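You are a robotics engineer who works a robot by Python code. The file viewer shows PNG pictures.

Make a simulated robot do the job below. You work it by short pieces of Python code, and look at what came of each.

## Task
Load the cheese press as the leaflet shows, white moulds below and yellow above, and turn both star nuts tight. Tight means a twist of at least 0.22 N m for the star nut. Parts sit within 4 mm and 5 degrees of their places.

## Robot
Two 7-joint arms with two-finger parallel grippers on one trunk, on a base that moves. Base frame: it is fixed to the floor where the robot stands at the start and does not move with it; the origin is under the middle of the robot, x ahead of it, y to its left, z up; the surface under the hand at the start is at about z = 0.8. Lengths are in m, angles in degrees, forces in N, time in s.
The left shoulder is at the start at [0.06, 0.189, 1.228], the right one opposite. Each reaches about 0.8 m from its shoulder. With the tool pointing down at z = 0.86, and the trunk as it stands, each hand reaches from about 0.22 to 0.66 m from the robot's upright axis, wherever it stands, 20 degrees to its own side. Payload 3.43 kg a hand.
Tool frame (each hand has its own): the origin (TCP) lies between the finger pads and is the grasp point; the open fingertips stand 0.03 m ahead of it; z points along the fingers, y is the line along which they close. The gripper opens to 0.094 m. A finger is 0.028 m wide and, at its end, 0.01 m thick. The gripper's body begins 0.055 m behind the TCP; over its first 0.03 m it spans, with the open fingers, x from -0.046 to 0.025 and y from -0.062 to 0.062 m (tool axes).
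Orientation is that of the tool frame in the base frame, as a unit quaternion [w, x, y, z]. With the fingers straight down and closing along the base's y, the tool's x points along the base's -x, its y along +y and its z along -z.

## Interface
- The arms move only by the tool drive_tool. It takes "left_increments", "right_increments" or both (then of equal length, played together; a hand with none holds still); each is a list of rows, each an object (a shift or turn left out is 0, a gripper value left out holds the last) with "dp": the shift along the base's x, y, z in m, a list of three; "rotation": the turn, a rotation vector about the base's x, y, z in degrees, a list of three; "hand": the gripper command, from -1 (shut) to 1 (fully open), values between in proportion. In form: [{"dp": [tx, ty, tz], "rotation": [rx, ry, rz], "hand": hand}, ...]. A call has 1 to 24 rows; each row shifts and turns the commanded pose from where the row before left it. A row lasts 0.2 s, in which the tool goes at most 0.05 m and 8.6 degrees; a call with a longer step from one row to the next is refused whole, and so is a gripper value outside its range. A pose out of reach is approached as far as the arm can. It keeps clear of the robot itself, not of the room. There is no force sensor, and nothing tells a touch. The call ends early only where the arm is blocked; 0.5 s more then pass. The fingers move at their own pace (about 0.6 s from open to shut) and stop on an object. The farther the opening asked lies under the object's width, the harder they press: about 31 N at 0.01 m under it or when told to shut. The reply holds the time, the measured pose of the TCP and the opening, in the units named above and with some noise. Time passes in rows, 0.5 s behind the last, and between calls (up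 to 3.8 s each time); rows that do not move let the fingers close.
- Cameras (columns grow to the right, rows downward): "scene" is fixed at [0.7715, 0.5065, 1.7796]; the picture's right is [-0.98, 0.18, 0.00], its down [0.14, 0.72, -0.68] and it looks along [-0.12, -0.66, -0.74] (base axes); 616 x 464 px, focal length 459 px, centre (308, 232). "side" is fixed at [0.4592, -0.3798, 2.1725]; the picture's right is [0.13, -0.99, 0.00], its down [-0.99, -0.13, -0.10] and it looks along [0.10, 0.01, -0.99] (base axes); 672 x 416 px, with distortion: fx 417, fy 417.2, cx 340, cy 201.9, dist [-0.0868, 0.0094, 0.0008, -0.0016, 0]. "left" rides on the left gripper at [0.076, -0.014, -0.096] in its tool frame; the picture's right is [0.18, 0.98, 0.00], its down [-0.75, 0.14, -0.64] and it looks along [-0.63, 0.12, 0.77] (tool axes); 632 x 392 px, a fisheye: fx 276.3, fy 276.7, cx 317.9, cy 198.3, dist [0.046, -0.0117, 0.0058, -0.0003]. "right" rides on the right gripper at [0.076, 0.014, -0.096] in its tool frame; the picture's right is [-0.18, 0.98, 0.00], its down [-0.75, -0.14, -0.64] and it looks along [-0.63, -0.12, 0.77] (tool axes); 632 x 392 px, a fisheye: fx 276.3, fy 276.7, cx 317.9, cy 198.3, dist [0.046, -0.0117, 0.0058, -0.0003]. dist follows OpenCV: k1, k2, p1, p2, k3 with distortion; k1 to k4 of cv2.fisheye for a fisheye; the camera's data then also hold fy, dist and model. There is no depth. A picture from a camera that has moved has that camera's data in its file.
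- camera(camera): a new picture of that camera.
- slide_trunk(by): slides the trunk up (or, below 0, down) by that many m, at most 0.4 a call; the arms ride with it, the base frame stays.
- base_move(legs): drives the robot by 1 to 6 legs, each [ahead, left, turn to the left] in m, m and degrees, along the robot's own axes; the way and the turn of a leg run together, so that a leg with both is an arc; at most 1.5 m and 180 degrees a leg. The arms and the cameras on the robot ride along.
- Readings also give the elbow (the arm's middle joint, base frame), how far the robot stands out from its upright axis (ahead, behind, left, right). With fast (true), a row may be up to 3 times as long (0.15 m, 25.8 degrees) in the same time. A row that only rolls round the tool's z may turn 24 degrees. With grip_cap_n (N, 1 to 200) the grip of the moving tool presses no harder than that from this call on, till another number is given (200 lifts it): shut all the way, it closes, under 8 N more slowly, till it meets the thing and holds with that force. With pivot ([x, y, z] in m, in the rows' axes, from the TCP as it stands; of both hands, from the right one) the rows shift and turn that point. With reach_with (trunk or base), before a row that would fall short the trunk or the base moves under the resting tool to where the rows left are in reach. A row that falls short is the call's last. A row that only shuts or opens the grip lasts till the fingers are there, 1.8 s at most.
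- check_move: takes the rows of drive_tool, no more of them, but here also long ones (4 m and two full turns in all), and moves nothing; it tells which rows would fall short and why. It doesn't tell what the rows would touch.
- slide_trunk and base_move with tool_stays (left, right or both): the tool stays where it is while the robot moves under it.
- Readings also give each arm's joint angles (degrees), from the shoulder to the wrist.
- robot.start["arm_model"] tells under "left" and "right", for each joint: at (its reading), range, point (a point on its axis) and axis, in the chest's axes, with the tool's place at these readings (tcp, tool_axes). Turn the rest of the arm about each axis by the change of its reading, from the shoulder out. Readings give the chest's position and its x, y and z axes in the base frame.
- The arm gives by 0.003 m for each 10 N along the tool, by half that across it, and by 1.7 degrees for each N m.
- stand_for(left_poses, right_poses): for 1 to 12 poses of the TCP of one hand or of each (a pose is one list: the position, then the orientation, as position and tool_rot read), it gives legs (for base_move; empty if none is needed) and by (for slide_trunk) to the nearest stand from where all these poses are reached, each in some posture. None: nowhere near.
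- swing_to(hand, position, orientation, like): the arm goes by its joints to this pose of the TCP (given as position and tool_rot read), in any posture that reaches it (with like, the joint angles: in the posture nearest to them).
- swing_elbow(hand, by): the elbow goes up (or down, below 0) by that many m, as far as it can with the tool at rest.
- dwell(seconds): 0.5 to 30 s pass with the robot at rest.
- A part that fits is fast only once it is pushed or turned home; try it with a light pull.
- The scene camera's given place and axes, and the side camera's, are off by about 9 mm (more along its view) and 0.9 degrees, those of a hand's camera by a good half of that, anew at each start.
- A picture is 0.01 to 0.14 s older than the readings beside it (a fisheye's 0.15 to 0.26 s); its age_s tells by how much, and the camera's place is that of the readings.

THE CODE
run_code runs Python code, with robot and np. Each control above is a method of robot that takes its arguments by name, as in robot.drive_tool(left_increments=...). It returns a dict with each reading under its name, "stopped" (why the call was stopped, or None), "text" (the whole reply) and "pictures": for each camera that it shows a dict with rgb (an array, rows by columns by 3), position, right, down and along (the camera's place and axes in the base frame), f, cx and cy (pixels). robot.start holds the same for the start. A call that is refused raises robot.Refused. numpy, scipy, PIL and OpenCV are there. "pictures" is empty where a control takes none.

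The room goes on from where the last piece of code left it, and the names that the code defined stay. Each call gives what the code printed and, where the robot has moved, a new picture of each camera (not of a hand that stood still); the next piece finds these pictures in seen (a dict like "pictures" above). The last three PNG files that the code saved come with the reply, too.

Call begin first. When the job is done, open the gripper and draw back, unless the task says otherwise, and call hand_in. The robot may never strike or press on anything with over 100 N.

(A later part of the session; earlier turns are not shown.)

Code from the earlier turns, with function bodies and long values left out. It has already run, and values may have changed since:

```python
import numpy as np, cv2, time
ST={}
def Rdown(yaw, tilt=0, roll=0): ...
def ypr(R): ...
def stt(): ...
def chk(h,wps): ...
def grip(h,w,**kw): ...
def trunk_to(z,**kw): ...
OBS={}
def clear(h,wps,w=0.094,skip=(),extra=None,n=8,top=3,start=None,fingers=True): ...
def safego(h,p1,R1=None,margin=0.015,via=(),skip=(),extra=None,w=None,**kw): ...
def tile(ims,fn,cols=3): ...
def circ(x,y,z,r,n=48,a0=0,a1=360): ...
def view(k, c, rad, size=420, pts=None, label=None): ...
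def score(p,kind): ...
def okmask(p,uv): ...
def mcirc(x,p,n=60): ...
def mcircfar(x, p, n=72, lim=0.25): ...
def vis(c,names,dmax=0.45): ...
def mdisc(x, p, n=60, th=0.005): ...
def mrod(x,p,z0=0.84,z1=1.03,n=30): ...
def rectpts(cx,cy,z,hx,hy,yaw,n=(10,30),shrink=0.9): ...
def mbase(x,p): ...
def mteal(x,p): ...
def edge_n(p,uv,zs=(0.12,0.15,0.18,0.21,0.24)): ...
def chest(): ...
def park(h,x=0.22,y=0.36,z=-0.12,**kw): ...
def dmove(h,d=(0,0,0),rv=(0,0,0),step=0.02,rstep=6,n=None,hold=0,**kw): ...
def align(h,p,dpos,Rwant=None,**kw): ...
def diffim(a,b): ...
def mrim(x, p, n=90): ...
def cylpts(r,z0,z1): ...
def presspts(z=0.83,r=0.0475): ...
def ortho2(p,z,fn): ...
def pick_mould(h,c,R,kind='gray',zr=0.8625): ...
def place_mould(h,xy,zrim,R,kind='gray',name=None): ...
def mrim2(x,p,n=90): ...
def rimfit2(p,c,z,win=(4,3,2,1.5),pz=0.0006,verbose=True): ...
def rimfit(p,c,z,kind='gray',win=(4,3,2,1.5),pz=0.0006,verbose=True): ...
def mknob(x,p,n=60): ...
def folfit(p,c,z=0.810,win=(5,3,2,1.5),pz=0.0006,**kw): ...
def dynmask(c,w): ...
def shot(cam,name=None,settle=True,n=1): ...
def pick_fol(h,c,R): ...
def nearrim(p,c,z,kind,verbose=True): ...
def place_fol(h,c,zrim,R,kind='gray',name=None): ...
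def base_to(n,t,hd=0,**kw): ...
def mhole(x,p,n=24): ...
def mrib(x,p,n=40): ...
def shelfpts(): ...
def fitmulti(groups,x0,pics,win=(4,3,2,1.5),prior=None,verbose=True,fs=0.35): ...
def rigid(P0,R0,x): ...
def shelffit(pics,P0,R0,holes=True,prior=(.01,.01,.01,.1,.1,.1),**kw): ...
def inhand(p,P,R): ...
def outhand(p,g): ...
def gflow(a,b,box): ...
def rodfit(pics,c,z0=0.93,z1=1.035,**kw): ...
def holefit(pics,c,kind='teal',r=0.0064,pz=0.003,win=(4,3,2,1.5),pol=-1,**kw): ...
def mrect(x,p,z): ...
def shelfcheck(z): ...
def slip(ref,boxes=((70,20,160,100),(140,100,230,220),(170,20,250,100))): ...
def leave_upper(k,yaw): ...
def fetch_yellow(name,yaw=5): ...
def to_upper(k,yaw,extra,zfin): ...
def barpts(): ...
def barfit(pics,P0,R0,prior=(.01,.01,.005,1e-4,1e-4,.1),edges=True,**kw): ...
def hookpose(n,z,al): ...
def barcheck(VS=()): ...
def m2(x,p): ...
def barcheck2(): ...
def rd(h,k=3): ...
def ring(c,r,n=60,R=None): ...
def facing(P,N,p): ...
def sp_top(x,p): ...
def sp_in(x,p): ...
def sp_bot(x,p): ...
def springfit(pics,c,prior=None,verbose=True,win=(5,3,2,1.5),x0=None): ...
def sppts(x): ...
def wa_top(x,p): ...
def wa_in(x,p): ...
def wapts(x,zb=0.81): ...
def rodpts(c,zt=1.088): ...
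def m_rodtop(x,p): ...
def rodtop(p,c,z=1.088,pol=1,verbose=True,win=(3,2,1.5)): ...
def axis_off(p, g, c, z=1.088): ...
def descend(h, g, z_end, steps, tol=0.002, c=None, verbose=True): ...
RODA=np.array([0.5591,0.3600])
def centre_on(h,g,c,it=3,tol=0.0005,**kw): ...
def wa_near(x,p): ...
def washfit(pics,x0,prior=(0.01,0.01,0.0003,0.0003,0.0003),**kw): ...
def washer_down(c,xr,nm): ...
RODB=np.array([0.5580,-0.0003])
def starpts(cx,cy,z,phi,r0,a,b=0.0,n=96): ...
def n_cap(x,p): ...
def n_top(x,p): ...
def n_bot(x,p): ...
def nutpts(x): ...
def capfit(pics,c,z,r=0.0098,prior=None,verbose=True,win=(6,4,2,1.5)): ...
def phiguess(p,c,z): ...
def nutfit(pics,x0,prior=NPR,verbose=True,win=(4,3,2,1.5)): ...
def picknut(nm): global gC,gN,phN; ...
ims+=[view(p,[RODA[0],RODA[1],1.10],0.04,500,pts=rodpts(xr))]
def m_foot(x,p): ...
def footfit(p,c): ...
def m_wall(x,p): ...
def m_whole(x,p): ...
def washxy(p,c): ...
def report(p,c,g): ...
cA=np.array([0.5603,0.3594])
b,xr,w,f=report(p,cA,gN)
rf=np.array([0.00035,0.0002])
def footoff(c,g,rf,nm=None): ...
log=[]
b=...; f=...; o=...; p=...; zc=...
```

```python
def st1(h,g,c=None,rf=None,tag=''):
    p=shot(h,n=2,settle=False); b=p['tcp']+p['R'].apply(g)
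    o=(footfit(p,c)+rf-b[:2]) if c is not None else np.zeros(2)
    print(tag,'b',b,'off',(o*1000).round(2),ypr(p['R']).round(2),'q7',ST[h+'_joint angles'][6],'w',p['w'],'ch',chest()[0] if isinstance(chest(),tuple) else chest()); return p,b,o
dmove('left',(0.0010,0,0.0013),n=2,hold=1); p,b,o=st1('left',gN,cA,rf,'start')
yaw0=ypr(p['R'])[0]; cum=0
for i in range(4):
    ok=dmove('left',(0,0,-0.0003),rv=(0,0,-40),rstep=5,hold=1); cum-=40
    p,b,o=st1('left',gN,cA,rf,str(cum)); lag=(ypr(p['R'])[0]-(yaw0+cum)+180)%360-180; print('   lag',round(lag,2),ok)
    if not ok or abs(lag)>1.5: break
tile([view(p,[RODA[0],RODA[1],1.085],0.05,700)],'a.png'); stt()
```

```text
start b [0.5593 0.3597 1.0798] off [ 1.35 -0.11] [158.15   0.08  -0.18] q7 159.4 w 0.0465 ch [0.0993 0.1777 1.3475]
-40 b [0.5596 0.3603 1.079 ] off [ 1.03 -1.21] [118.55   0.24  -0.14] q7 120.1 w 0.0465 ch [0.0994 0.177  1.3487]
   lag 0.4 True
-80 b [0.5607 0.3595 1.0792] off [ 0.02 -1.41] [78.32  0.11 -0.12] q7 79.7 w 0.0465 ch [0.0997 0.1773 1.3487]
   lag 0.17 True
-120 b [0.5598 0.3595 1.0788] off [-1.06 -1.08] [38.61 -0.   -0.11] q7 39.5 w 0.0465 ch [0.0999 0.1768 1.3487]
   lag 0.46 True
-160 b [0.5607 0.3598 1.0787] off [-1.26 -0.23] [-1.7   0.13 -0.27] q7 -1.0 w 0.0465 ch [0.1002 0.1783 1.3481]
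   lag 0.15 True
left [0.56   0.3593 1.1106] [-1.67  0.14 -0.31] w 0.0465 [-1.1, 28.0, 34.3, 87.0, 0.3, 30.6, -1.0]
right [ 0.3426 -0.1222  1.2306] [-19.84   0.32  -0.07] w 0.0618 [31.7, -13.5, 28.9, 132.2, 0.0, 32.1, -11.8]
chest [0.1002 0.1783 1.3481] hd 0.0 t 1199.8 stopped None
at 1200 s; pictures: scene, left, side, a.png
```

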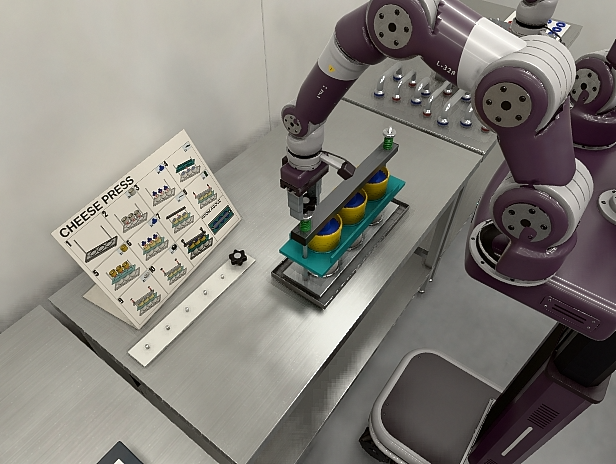

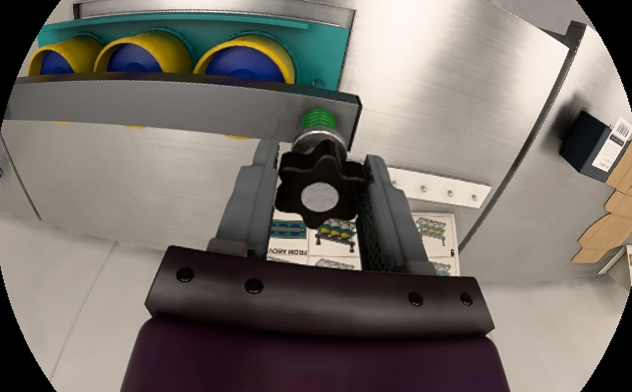

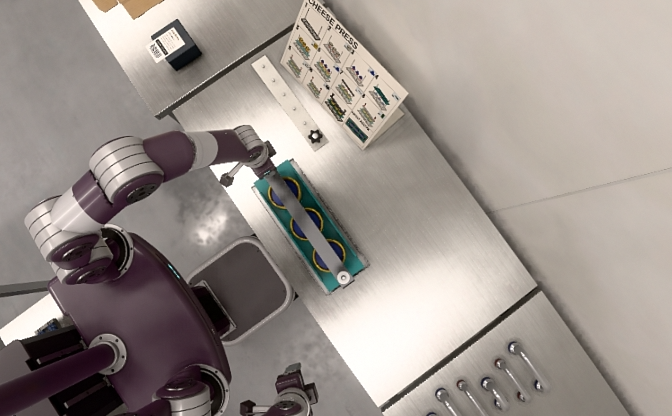

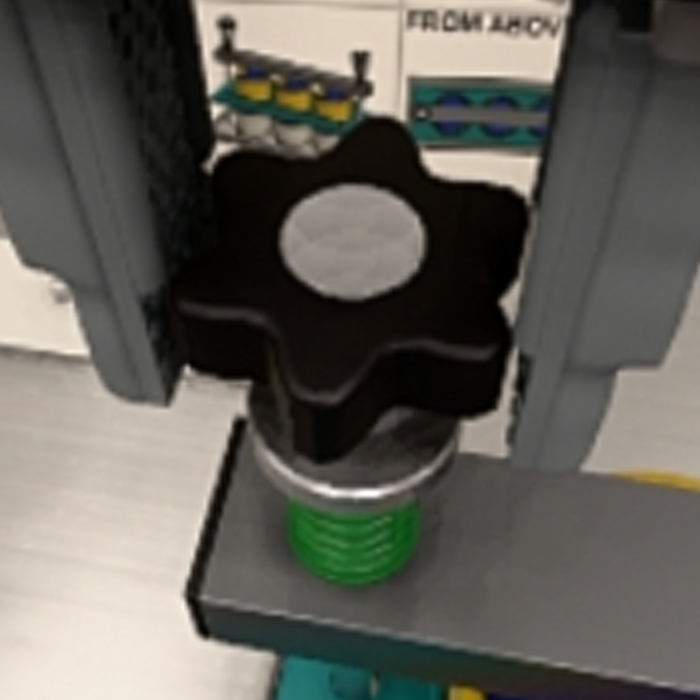

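```python
for i in range(4):
    ok=dmove('left',(0,0,-0.0003),rv=(0,0,-40),rstep=5,hold=1); cum-=40
    p,b,o=st1('left',gN,cA,rf,str(cum)); lag=(ypr(p['R'])[0]-(yaw0+cum)+180)%360-180; print('   lag',round(lag,2),ok)
    if not ok or abs(lag)>1.5: break
for i in range(4):
    dmove('left',(0,0,0.0012),n=1,hold=1); p,b,o=st1('left',gN,cA,rf,'pull%d'%i)
xc=capfit([p],p['tcp']+p['R'].apply(gC),(p['tcp']+p['R'].apply(gC))[2],r=0.0091,prior=[0.01,0.01,0.0001,0.0001],verbose=False,win=(3,2,1.5)); print((p['R'].inv().apply(xc[:3]-p['tcp'])-gC)*1000)
tile([view(p,[RODA[0],RODA[1],1.085],0.05,700)],'a.png'); stt()
```

```text
-200 b [0.5595 0.3597 1.0783] off [-1.22  0.92] [-41.88   0.11  -0.24] q7 -41.3 w 0.0465 ch [0.1004 0.1778 1.3481]
   lag -0.03 True
-240 b [0.5592 0.3592 1.0792] off [-0.12  1.23] [-81.54   0.14  -0.2 ] q7 -80.9 w 0.0465 ch [0.1001 0.1775 1.3474]
   lag 0.31 True
-280 b [0.5585 0.3589 1.0785] off [0.55 1.45] [-121.62    0.32   -0.24] q7 -120.9 w 0.0465 ch [0.0999 0.1774 1.3474]
   lag 0.22 True
-320 b [0.5583 0.3594 1.0781] off [1.13 0.91] [-161.73    0.47   -0.26] q7 -160.6 w 0.0465 ch [0.0999 0.1778 1.3474]
   lag 0.12 True
pull0 b [0.5582 0.3594 1.0781] off [1.13 0.98] [-161.75    0.54   -0.25] q7 -160.7 w 0.0465 ch [0.1003 0.1778 1.3472]
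pull1 b [0.5588 0.359  1.0787] off [1.02 0.76] [-161.7     0.58   -0.21] q7 -160.6 w 0.0465 ch [0.1006 0.1779 1.3468]
pull2 b [0.5587 0.3591 1.0788] off [1.01 0.89] [-161.77    0.65   -0.24] q7 -160.7 w 0.0465 ch [0.1016 0.1772 1.3471]
pull3 b [0.5587 0.3591 1.0788] off [1.05 0.77] [-161.77    0.68   -0.24] q7 -160.8 w 0.0465 ch [0.1018 0.1773 1.347 ]
[-0.2742 -0.0559  0.0069]
left [0.557  0.3593 1.1103] [-161.85    0.64   -0.19] w 0.0465 [-1.2, 28.2, 34.1, 87.0, 0.1, 31.4, -160.8]
right [ 0.3436 -0.1232  1.2302] [-19.84   0.16  -0.03] w 0.0618 [31.7, -13.5, 28.9, 132.2, 0.0, 32.1, -11.8]
chest [0.1018 0.1773 1.347 ] hd 0.0 t 1210.3 stopped None
at 1210 s; pictures: scene, left, side, a.png
```

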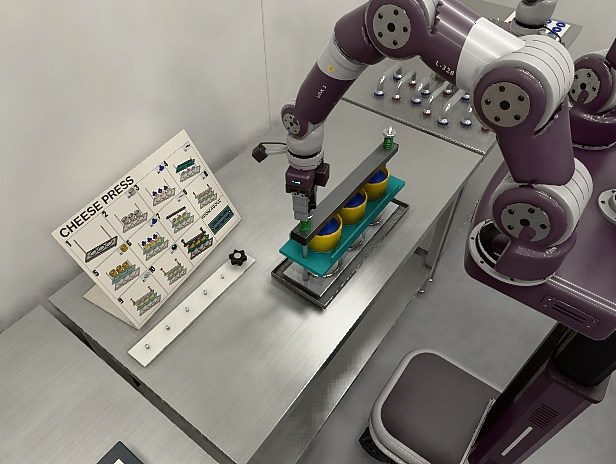

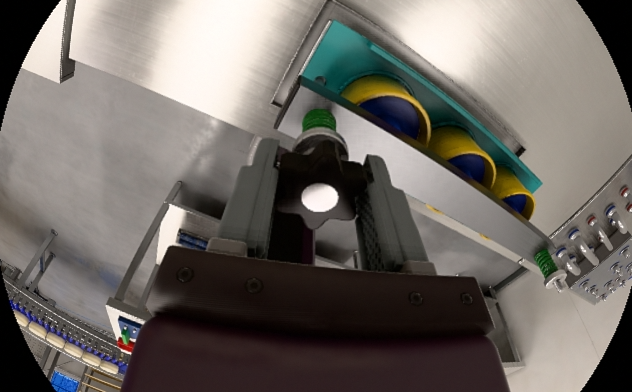

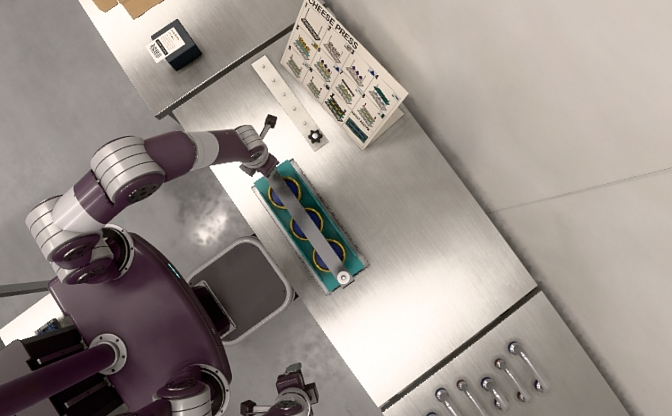

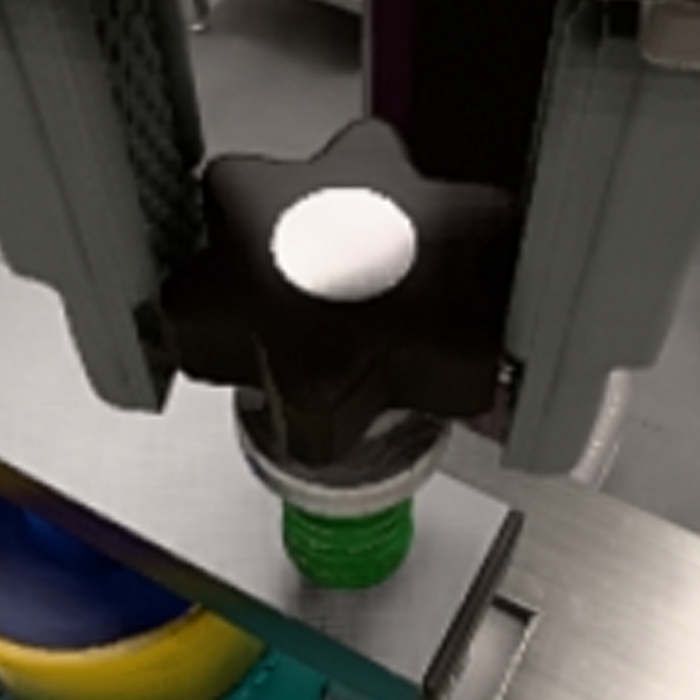

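```python
dmove('left',(0,0,-0.0018),n=2,hold=1); grip('left',0.066)
dmove('left',(0,0,0.012),step=0.006)
def nutmodel(c,zcap,phi): return np.array([c[0],c[1],zcap,0.0091,phi*0.02,zcap-0.0016,zcap-0.0153,0.0202,0.0038,0.0001])
p=shot('left','NA0',n=3); xa=nutfit([p],nutmodel((0.5597,0.3595),1.1078,np.radians(ypr(p['R'])[0]+120))); print(np.degrees(xa[4]/0.02)%60)
ims=[view(p,[RODA[0],RODA[1],1.085],0.05,500,pts=nutpts(xa))]
OBS['NA']=('cyl',0.5597,0.3595,0.025,1.07,1.109)
dmove('left',(0,0,0.08),step=0.025)
print(safego('left',np.array([0.57,0.40,1.21]),Rdown(-90)))
base_to(0.172,0.29,0)
print(safego('left',np.array([0.69,0.47,1.19]),Rdown(-90))); trunk_to(1.25)
print(clear('left',[(np.array([0.74,0.41,0.93]),Rdown(-90)),(np.array([0.745,0.408,0.841]),Rdown(-90))],w=0.062))
print(chk('left',[(np.array([0.74,0.41,0.93]),Rdown(-90)),(np.array([0.745,0.408,0.841]),Rdown(-90))]))
tile(ims,'a.png'); stt()
```

```text
fit [ 0.5582  0.3593  1.1077  0.009  -0.0144  1.1061  1.0927  0.0202  0.0038  0.0001] n [40, 16, 22] med 0.11
18.727617240919308
True
True
[('N2', 0.0029), ('strip', 0.0047), ('table', 0.01)]
{'stopped': None, 'text': 'every row is in reach', 'every row is in reach': '', 'pictures': {}}
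left [0.69   0.4705 1.0925] [-90.18  -0.17   0.19] w 0.0665 [-1.3, 31.1, 23.9, 75.8, -0.2, 49.1, -88.9]
right [ 0.4129 -0.0111  1.1332] [-19.84   0.32  -0.07] w 0.0618 [31.7, -13.6, 29.0, 132.3, 0.0, 32.0, -11.8]
chest [0.1705 0.2903 1.2496] hd 0.1 t 1223.6 stopped None
at 1224 s; pictures: scene, right, left, side, a.png
```

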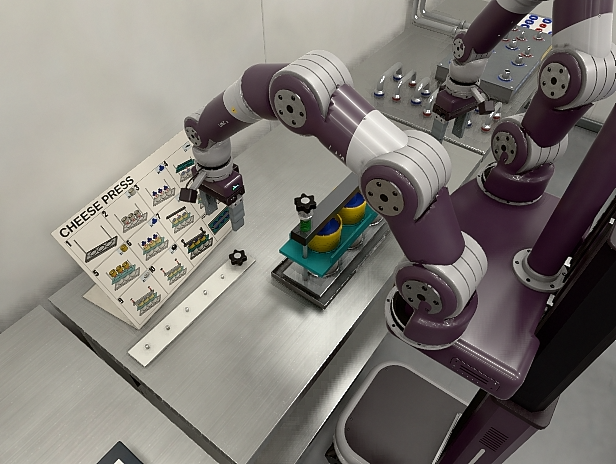

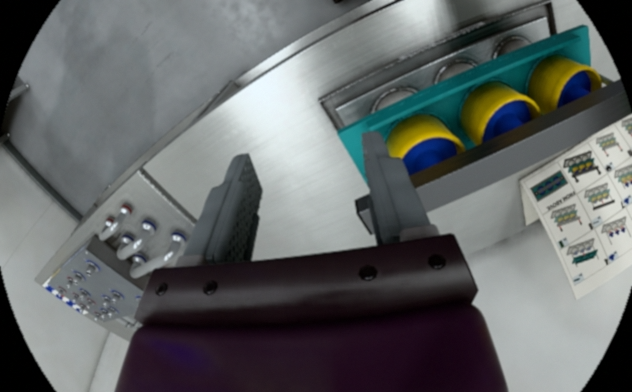

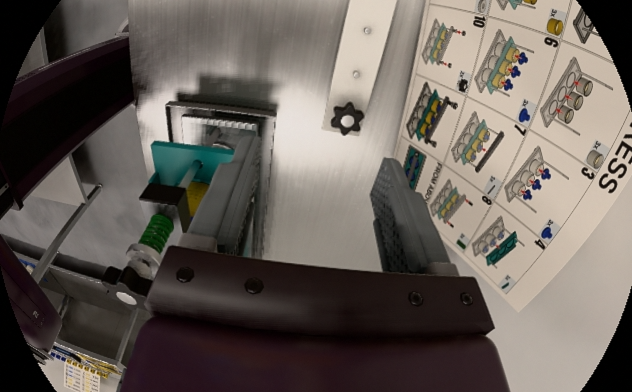

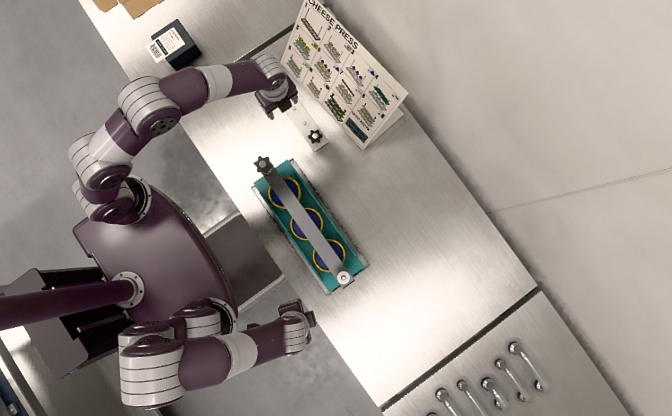

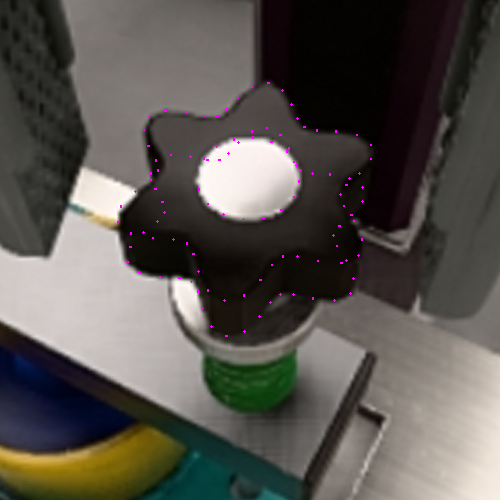

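```python
picknut('N2'); print(ST['left_elbow'])
```

```text
True
True
  fit [0.7444 0.408  0.8373 0.0091 0.0104 0.8358 0.8216 0.0202 0.0038 0.0001] n [40, 35, 24] med 0.11
[-0.0005 -0.0004  0.0001] [0.7464 0.4089 0.8835] [-90.1738   0.2335   0.0823]
  fit [0.7445 0.4073 0.8372 0.0091 0.0104 0.8356 0.8218 0.0201 0.0038 0.0002] n [40, 37, 23] med 0.12
[0.7441 0.408  0.8493] [ 0.0004 -0.0007] rel z 0.012141428038278335
  fit [0.7453 0.4082 0.8372 0.0091 0.0104 0.8357 0.8217 0.0201 0.0038 0.0001] n [40, 36, 23] med 0.11
[0.7453 0.4071 0.8408] [0.     0.0011] rel z 0.0036002188229972143 [-90.2083   0.1176  -0.0761]
  fit [0.7449 0.4072 0.8372 0.0091 0.0103 0.8357 0.8216 0.0201 0.0038 0.0001] n [40, 31, 22] med 0.12
0.0464 [0.7448 0.4068 0.8404]
  fit [0.7451 0.408  0.8637 0.0091 0.0103 0.8623 0.848  0.0201 0.0038 0.0001] n [40, 31, 24] med 0.11
0.0464 [0.745  0.4075 0.867 ]
[0.0004 0.0001 0.0032] [0.0004 0.0001 0.0032] 119.77376296532458
left [0.7445 0.4075 0.8673] [-90.18   0.13  -0.3 ] w 0.0464 [-8.1, 75.3, 17.7, 44.3, 0.2, 42.9, -82.4]
right [ 0.4137 -0.011   1.1334] [-19.84   0.16  -0.03] w 0.0618 [31.8, -13.6, 29.0, 132.4, 0.0, 32.0, -11.9]
chest [0.1718 0.2897 1.2495] hd 0.1 t 1235.3 stopped None
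[0.6845, -0.0973, 1.2476]
at 1235 s; pictures: scene, left, side, a.png
```

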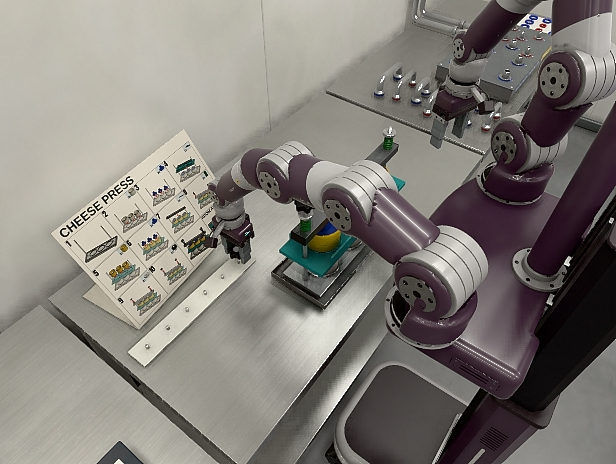

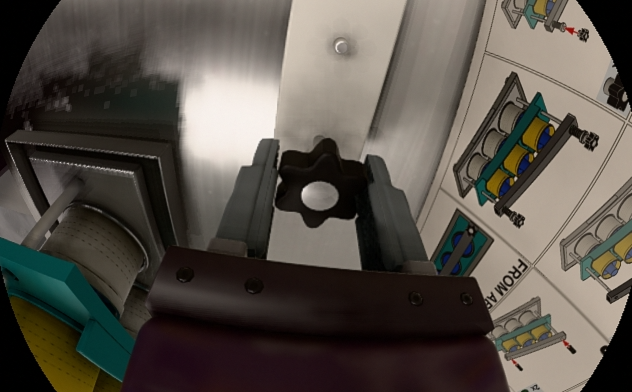

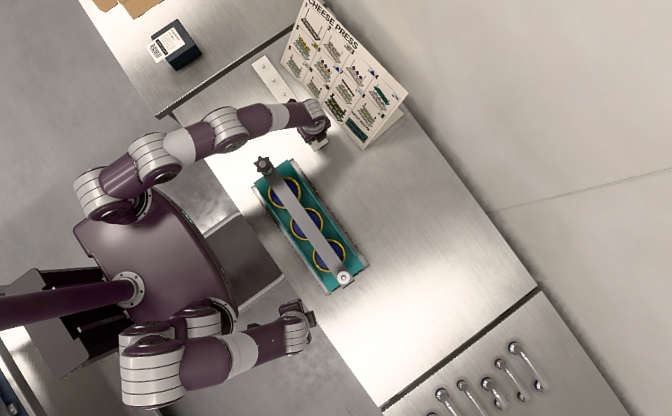

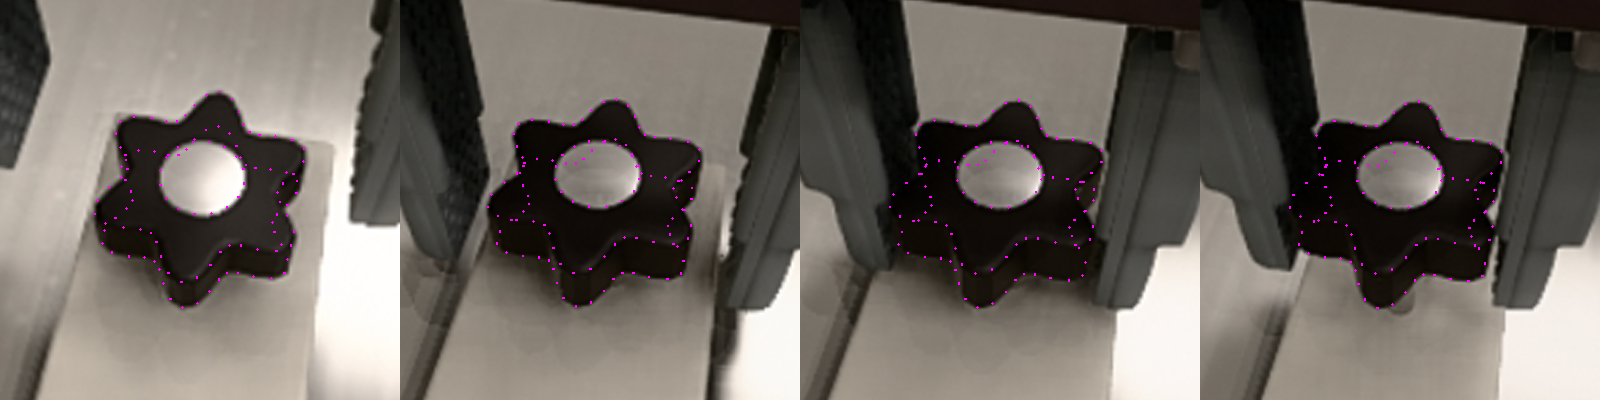

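```python
OBS.pop('N2')
dmove('left',(0,0,0.06),step=0.02)
print(safego('left',np.array([0.70,0.45,1.10]),Rdown(-90)))
trunk_to(1.35)
print(safego('left',np.array([0.63,0.36,1.22]),Rdown(-60)))
base_to(0.115,0.0,0); stt()
ims=[]; cs=[]
for yw in (-40,50,132):
    print(safego('left',np.array([RODB[0],RODB[1],1.182]),Rdown(yw)))
    p=shot('left',n=3); b,xr,w,f=report(p,RODB,gN); ims+=[view(p,[RODB[0],RODB[1],1.075],0.03,500,pts=np.vstack([ring([xr[0],xr[1],1.088],0.004,16)[0],ring([w[0],w[1],1.073],0.0163,24)[0],ring([w[0],w[1],1.073],0.0065,16)[0],ring([f[0],f[1],1.0255],0.012,24)[0]]))]; cs.append(xr[:2])
print(cs,np.mean(cs,0))
tile(ims,'a.png'); stt(); print({k:v for k,v in ST.items() if 'allow' in k})
```

```text
True
True
left [0.5731 0.0713 1.2203] [-59.83   0.07   0.09] w 0.0464 [-16.6, 19.8, 26.7, 86.2, -0.1, 47.1, -43.5]
right [ 0.3592 -0.3003  1.2327] [-19.59   0.22  -0.13] w 0.0618 [31.7, -13.4, 28.6, 132.4, 0.0, 32.1, -11.8]
chest [ 0.1154 -0.0009  1.3503] hd 0.5 t 1246.0 stopped None
True
b [0.5586 0.0016 1.1504] rod [-0.66 -2.07] wash [-0.71 -2.12] foot [-1.61 -1.77] [-40.22   0.05   0.33]
True
b [ 0.5593 -0.0023  1.148 ] rod [-1.26  1.46] wash [-1.48  1.33] foot [-2.02  1.1 ] [50.06 -0.3  -0.22]
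True
b [ 0.5586 -0.0009  1.1515] rod [0.17 0.06] wash [0.25 0.37] foot [-0.74 -0.17] [132.01   0.45  -0.08]
[array([ 0.558 , -0.0005]), array([ 0.558 , -0.0009]), array([ 0.5587, -0.0009])] [ 0.5582 -0.0007]
left [ 0.5582 -0.0004  1.1841] [132.06   0.49  -0.14] w 0.0464 [-26.6, 25.5, 27.6, 83.1, -0.4, 44.1, 158.5]
right [ 0.3592 -0.3005  1.2326] [-19.59   0.16  -0.03] w 0.0618 [31.7, -13.4, 28.6, 132.4, 0.0, 32.1, -11.8]
chest [ 0.1153 -0.0013  1.3503] hd 0.5 t 1254.9 stopped None
{"right joints allow a turn about the tool's z of": [180.0, -160.0], "left joints allow a turn about the tool's z of": [330.0, -10.0]}
at 1255 s; pictures: scene, right, left, side, a.png
```

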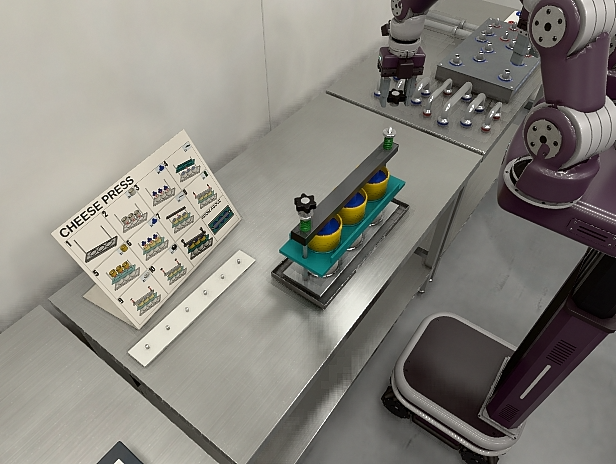

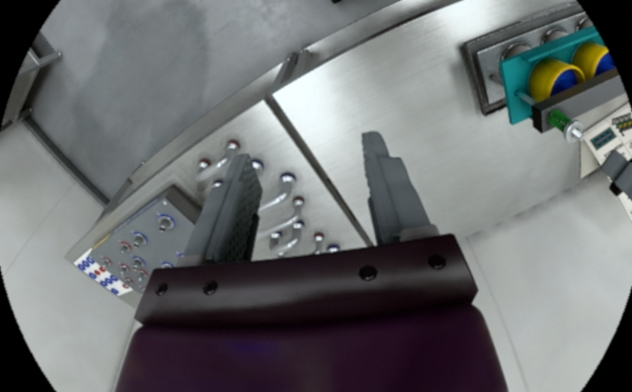

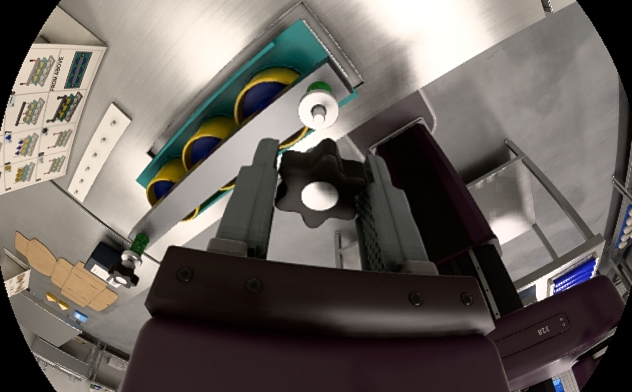

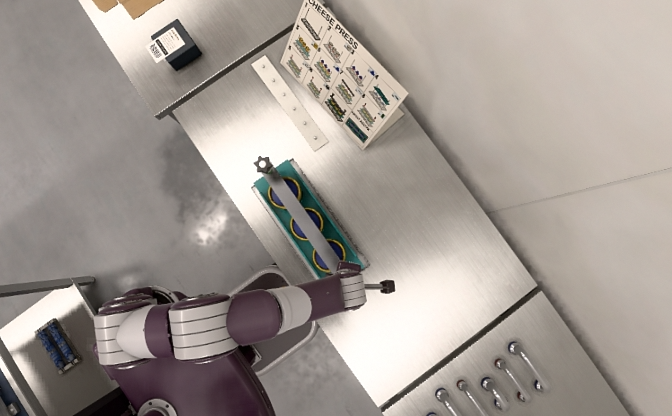

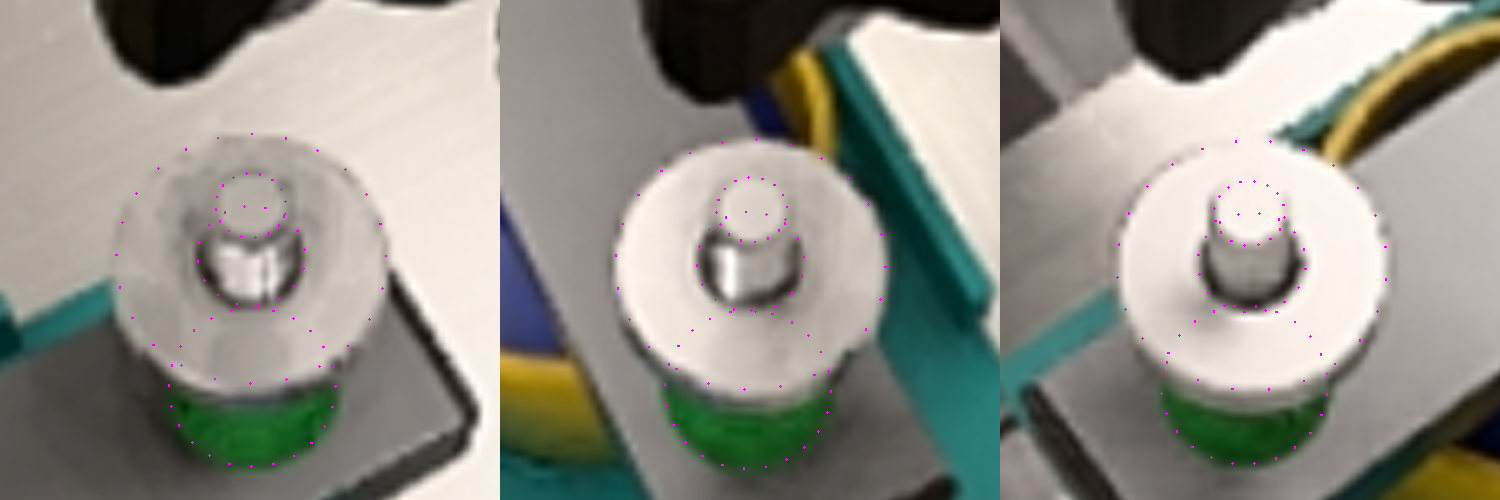

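```python
rfB=np.array([0.00087,0.0001]); cB=np.array([0.5582,-0.0007])
dmove('left',(0,0,-0.050),rv=0.5*(Rdown(132)*p['R'].inv()).as_rotvec(degrees=True),step=0.012)
p,b,o=footoff(cB,gN,rfB)
dmove('left',np.r_[o*0.6,-0.004],n=2,hold=1); p,b,o=footoff(cB,gN,rfB)
dmove('left',np.r_[o*0.5,-0.004],n=2,hold=1); p,b,o=footoff(cB,gN,rfB)
zc=b[2]; log=[]
for i in range(14):
    ok=dmove('left',(0,0,-0.0015),n=1,hold=1); zc-=0.0015
    p=shot('left',n=2,settle=False); b=p['tcp']+p['R'].apply(gN); f=footfit(p,cB); o=f+rfB-b[:2]
    xc=capfit([p],p['tcp']+p['R'].apply(gC),(p['tcp']+p['R'].apply(gC))[2],r=0.0091,prior=[0.01,0.01,0.0001,0.0001],verbose=False,win=(3,2,1.5)); sl=p['R'].inv().apply(xc[:3]-p['tcp'])-gC
    log.append(b[2]-zc); print(ok,round(zc,4),b,'err',round((b[2]-zc)*1000,1),'off',(o*1000).round(2),'slip',(sl*1000).round(2),ypr(p['R']).round(2),chest()[0] if isinstance(chest(),tuple) else chest())
    if not ok or (len(log)>2 and b[2]-zc-np.median(log[:5])>0.0018): break
tile([view(p,[RODB[0],RODB[1],1.085],0.05,700,pts=ring([f[0],f[1],1.0255],0.012,24)[0])],'a.png'); stt()
```

```text
b [ 0.5594 -0.001   1.1019] off [-0.07 -0.46] [132.6    0.11   0.03]
b [0.5592 0.0001 1.0989] off [-0.22 -0.36] [132.52   0.18  -0.03]
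b [ 0.5597 -0.0005  1.0927] off [-0.04 -0.6 ] [132.54   0.15   0.02]
True 1.0912 [ 0.559  -0.0013  1.0911] err -0.1 off [ 0.13 -0.84] slip [-0.1  -0.04  0.  ] [132.61   0.2    0.06] [ 0.1153 -0.0013  1.3503]
True 1.0897 [ 0.5601 -0.0006  1.0903] err 0.7 off [-0.05 -0.59] slip [-0.1  -0.05  0.  ] [132.55   0.08   0.05] [ 0.1154 -0.0013  1.3503]
True 1.0882 [ 0.5592 -0.0001  1.0874] err -0.8 off [ 0.06 -0.51] slip [-0.1  -0.04  0.  ] [132.61   0.21   0.05] [ 0.1154 -0.0013  1.3503]
True 1.0867 [ 0.5585 -0.0004  1.088 ] err 1.3 off [-0.6  -0.33] slip [-0.1  -0.04  0.  ] [132.53   0.03  -0.06] [ 0.1153 -0.0013  1.3504]
True 1.0852 [ 0.5584 -0.0005  1.0879] err 2.8 off [-0.17 -0.27] slip [-0.1  -0.05  0.  ] [132.6    0.05  -0.11] [ 0.115  -0.0006  1.3501]
left [0.5571 0.0006 1.1193] [132.7    0.08  -0.08] w 0.0464 [-26.5, 32.2, 31.0, 80.9, -0.3, 35.9, 159.0]
right [ 0.3587 -0.3001  1.2328] [-19.59   0.22  -0.13] w 0.0618 [31.7, -13.4, 28.6, 132.4, 0.0, 32.0, -11.8]
chest [ 0.115  -0.0006  1.3501] hd 0.5 t 1261.8 stopped None
at 1262 s; pictures: scene, left, side, a.png
```

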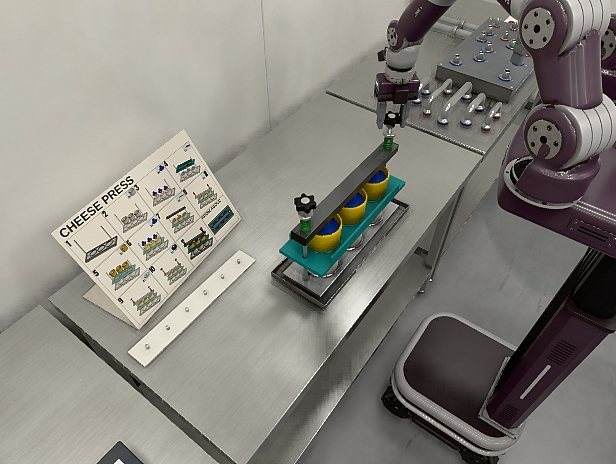

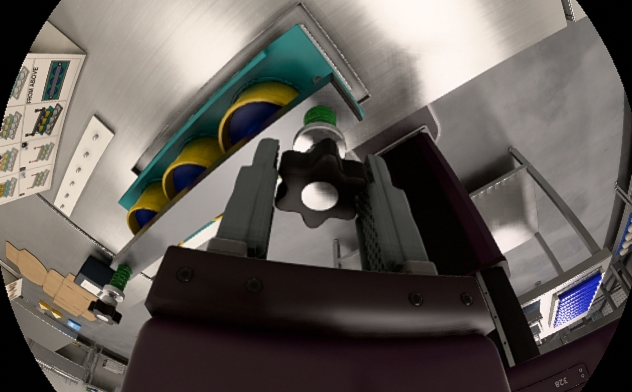

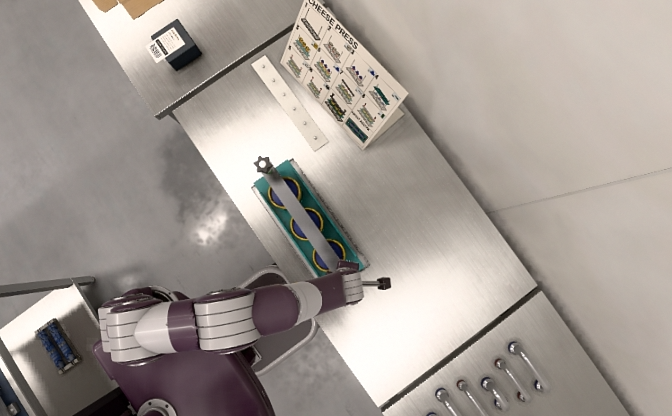

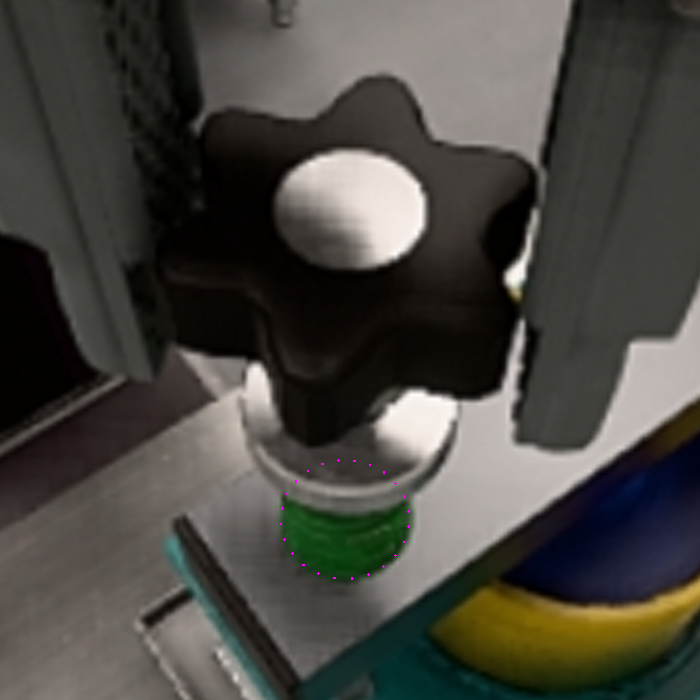

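```python
dmove('left',(0,0,0.006),n=2,hold=1); p,b,o=footoff(cB,gN,rfB)
dmove('left',(-0.0011,0.0002,0),n=1,hold=2); p,b,o=footoff(cB,gN,rfB)
zc=1.0912; log=[0,0,0]
for i in range(14):
    ok=dmove('left',(0,0,-0.0015),n=1,hold=1); zc-=0.0015
    p=shot('left',n=2,settle=False); b=p['tcp']+p['R'].apply(gN); f=footfit(p,cB); o=f+rfB-b[:2]
    xc=capfit([p],p['tcp']+p['R'].apply(gC),(p['tcp']+p['R'].apply(gC))[2],r=0.0091,prior=[0.01,0.01,0.0001,0.0001],verbose=False,win=(3,2,1.5)); sl=p['R'].inv().apply(xc[:3]-p['tcp'])-gC
    log.append(b[2]-zc); print(ok,round(zc,4),b,'err',round((b[2]-zc)*1000,1),'off',(o*1000).round(2),'slip',(sl*1000).round(2),ypr(p['R']).round(2),chest()[0] if isinstance(chest(),tuple) else chest())
    if not ok or (b[2]-zc>0.0022): break
tile([view(p,[RODB[0],RODB[1],1.085],0.05,700,pts=ring([f[0],f[1],1.0255],0.012,24)[0])],'a.png'); stt()
```

```text
b [ 0.5588 -0.0013  1.0914] off [-0.78  0.42] [132.56   0.22   0.  ]
b [ 0.5583 -0.001   1.0919] off [0.27 0.27] [132.59   0.16  -0.02]
True 1.0897 [ 0.5584 -0.0005  1.0899] err 0.2 off [0.72 0.76] slip [-0.09 -0.04  0.  ] [132.55   0.16  -0.05] [ 0.1157 -0.0022  1.3498]
True 1.0882 [ 0.5575 -0.0009  1.0876] err -0.6 off [1.23 0.33] slip [-0.08 -0.04  0.  ] [132.63   0.16   0.02] [ 0.1157 -0.0022  1.3498]
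True 1.0867 [ 0.5576 -0.001   1.0878] err 1.1 off [ 0.93 -0.1 ] slip [-0.08 -0.05  0.  ] [132.6    0.12  -0.05] [ 0.1157 -0.002   1.3498]
True 1.0852 [ 0.5583 -0.0005  1.0859] err 0.7 off [ 1.24 -0.89] slip [-0.08 -0.05  0.  ] [132.65   0.34  -0.03] [ 0.1158 -0.0021  1.3498]
True 1.0837 [ 0.5576 -0.0004  1.0839] err 0.2 off [ 1.32 -1.02] slip [-0.08 -0.06  0.  ] [132.62   0.2   -0.01] [ 0.1157 -0.0017  1.3498]
True 1.0822 [ 0.5573 -0.0014  1.0818] err -0.4 off [ 1.57 -1.02] slip [-0.08 -0.07  0.  ] [132.64   0.29  -0.1 ] [ 0.1151 -0.0021  1.35  ]
True 1.0807 [ 0.5583 -0.0004  1.0807] err 0.0 off [ 1.26 -0.93] slip [-0.08 -0.07  0.  ] [132.58   0.31  -0.06] [ 0.115 -0.002  1.35 ]
True 1.0792 [0.5574 0.     1.0791] err -0.1 off [ 1.3 -1.3] slip [-0.1   0.01  0.01] [132.55   0.28  -0.08] [ 0.115  -0.0019  1.35  ]
True 1.0777 [0.5573 0.0001 1.0791] err 1.4 off [ 1.31 -1.29] slip [-0.09  0.06  0.  ] [132.52   0.26  -0.12] [ 0.1148 -0.0019  1.3501]
True 1.0762 [ 0.5573 -0.      1.0791] err 2.9 off [ 1.24 -1.38] slip [-0.09  0.04  0.01] [132.52   0.15  -0.06] [ 0.1149 -0.0006  1.3493]
left [0.556  0.0005 1.1111] [132.63   0.16   0.01] w 0.0464 [-26.6, 33.0, 31.5, 80.8, -0.4, 34.8, 159.2]
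right [ 0.3589 -0.3002  1.2331] [-19.59   0.22  -0.13] w 0.0618 [31.7, -13.4, 28.6, 132.4, 0.0, 32.1, -11.8]
chest [ 0.1149 -0.0006  1.3493] hd 0.5 t 1269.9 stopped None
at 1270 s; pictures: scene, left, side, a.png
```

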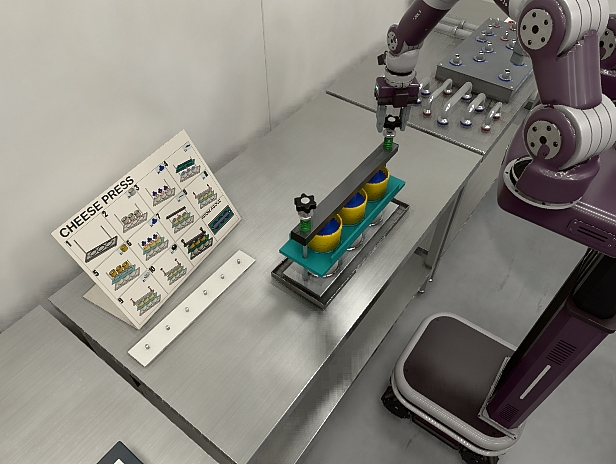

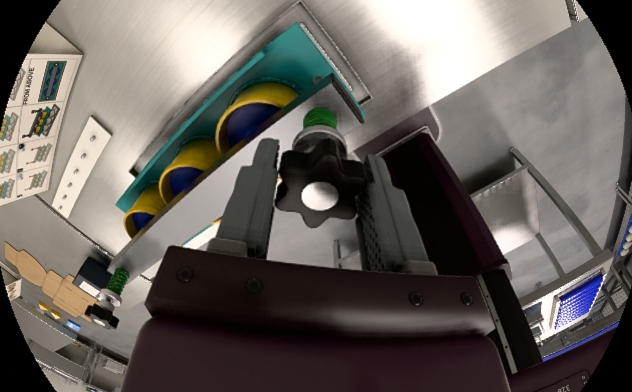

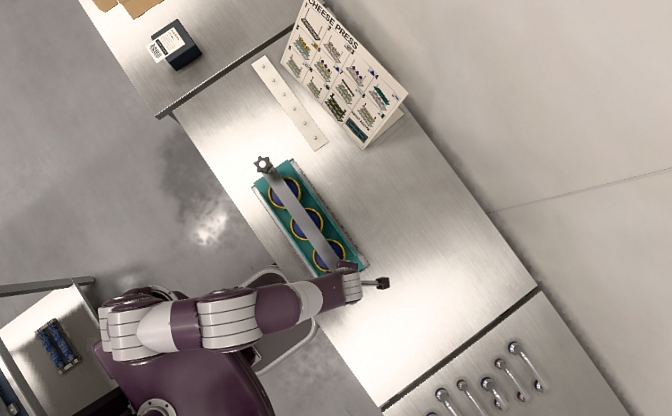

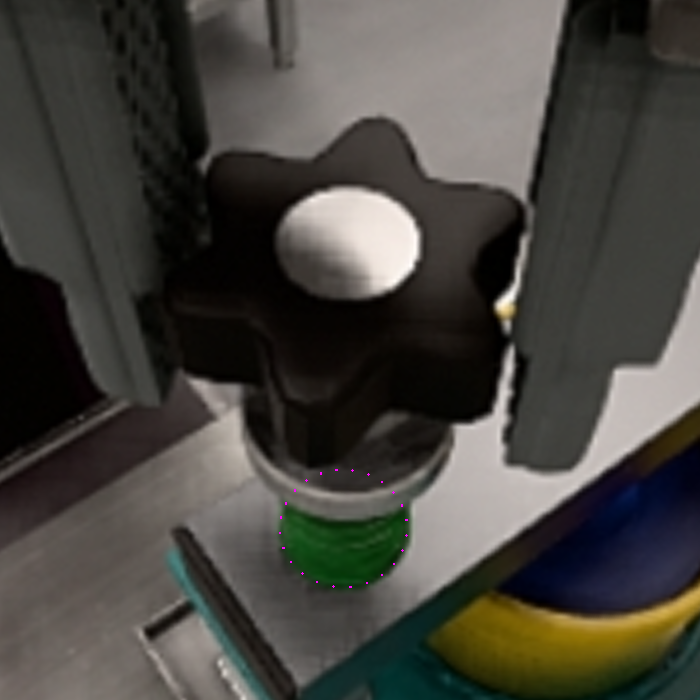

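```python
dmove('left',(0.0002,0,0.0012),n=2,hold=1); p,b,o=st1('left',gN,cB,rfB,'start')
yaw0=ypr(p['R'])[0]; cum=0
for i in range(8):
    ok=dmove('left',(0,0,-0.0002),rv=(0,0,-40),rstep=5,hold=1); cum-=40
    p,b,o=st1('left',gN,cB,rfB,str(cum)); lag=(ypr(p['R'])[0]-(yaw0+cum)+180)%360-180; print('   lag',round(lag,2),ok)
    if not ok or abs(lag)>1.5: break
for i in range(4):
    dmove('left',(0,0,0.0011),n=1,hold=1); p,b,o=st1('left',gN,cB,rfB,'pull%d'%i)
xc=capfit([p],p['tcp']+p['R'].apply(gC),(p['tcp']+p['R'].apply(gC))[2],r=0.0091,prior=[0.01,0.01,0.0001,0.0001],verbose=False,win=(3,2,1.5)); print((p['R'].inv().apply(xc[:3]-p['tcp'])-gC)*1000)
dmove('left',(0,0,-0.0022),n=2,hold=1); p,b,o=st1('left',gN,cB,rfB,'neutral')
tile([view(p,[RODB[0],RODB[1],1.085],0.05,700)],'a.png'); stt()
```

```text
start b [ 0.5574 -0.0001  1.0791] off [ 1.2  -1.41] [132.53   0.16  -0.02] q7 159.0 w 0.0464 ch [ 0.1147 -0.001   1.3492]
-40 b [ 0.5581 -0.      1.0792] off [ 0.43 -1.66] [92.59  0.34 -0.14] q7 119.5 w 0.0464 ch [ 0.1156 -0.0006  1.3492]
   lag 0.06 True
-80 b [ 0.5591 -0.0003  1.0785] off [-0.45 -1.63] [52.46  0.33 -0.08] q7 79.2 w 0.0464 ch [0.1161 0.0009 1.3503]
   lag -0.07 True
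-120 b [ 0.5592 -0.0013  1.0783] off [-1.26 -0.69] [12.57  0.39 -0.04] q7 39.0 w 0.0464 ch [ 0.1165 -0.0017  1.3487]
   lag 0.05 True
-160 b [ 0.5583 -0.0012  1.0795] off [-1.21  0.53] [-27.7    0.12  -0.07] q7 -1.7 w 0.0464 ch [ 0.1167 -0.0021  1.3487]
   lag -0.23 True
-200 b [ 0.5588 -0.0009  1.0781] off [-0.73  1.38] [-67.57   0.25  -0.02] q7 -41.7 w 0.0464 ch [ 0.1153 -0.0026  1.3483]
   lag -0.09 True
-240 b [ 0.5582 -0.0018  1.0783] off [0.61 1.38] [-107.72    0.31    0.07] q7 -82.2 w 0.0464 ch [ 0.1137 -0.0027  1.3501]
   lag -0.25 True
-280 b [ 0.5576 -0.0013  1.0785] off [1.   0.89] [-147.38    0.28   -0.11] q7 -121.8 w 0.0464 ch [ 0.1137 -0.0023  1.3501]
   lag 0.09 True
-320 b [ 0.5572 -0.0005  1.0784] off [1.32 0.13] [172.36   0.24  -0.02] q7 -161.6 w 0.0464 ch [ 0.1137 -0.0021  1.3501]
   lag -0.17 True
pull0 b [ 0.5573 -0.0005  1.0784] off [1.3  0.15] [172.35   0.27  -0.  ] q7 -161.7 w 0.0464 ch [ 0.114  -0.0022  1.35  ]
pull1 b [ 0.5572 -0.0004  1.0784] off [1.3  0.16] [172.36   0.33  -0.04] q7 -161.7 w 0.0464 ch [ 0.1163 -0.002   1.3483]
pull2 b [ 0.5578 -0.0008  1.0781] off [1.46 0.2 ] [172.29   0.32  -0.06] q7 -161.8 w 0.0464 ch [ 0.1165 -0.002   1.3483]
pull3 b [ 0.5577 -0.0009  1.0782] off [1.5  0.09] [172.32   0.37  -0.01] q7 -161.8 w 0.0464 ch [ 0.117  -0.002   1.3483]
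[-0.2598  0.1391  0.004 ]
neutral b [ 0.5577 -0.0009  1.0782] off [1.5  0.11] [172.32   0.36  -0.01] q7 -161.8 w 0.0464 ch [ 0.1165 -0.0019  1.3484]
left [ 0.5554 -0.0013  1.1108] [172.33   0.36   0.06] w 0.0464 [-26.4, 33.2, 31.4, 81.0, 0.2, 34.7, -161.8]
right [ 0.3594 -0.3003  1.2345] [-19.59   0.16  -0.03] w 0.0618 [31.7, -13.5, 28.6, 132.5, 0.0, 32.1, -11.8]
chest [ 0.1165 -0.0019  1.3484] hd 0.5 t 1290.3 stopped None
at 1290 s; pictures: scene, left, side, a.png
```

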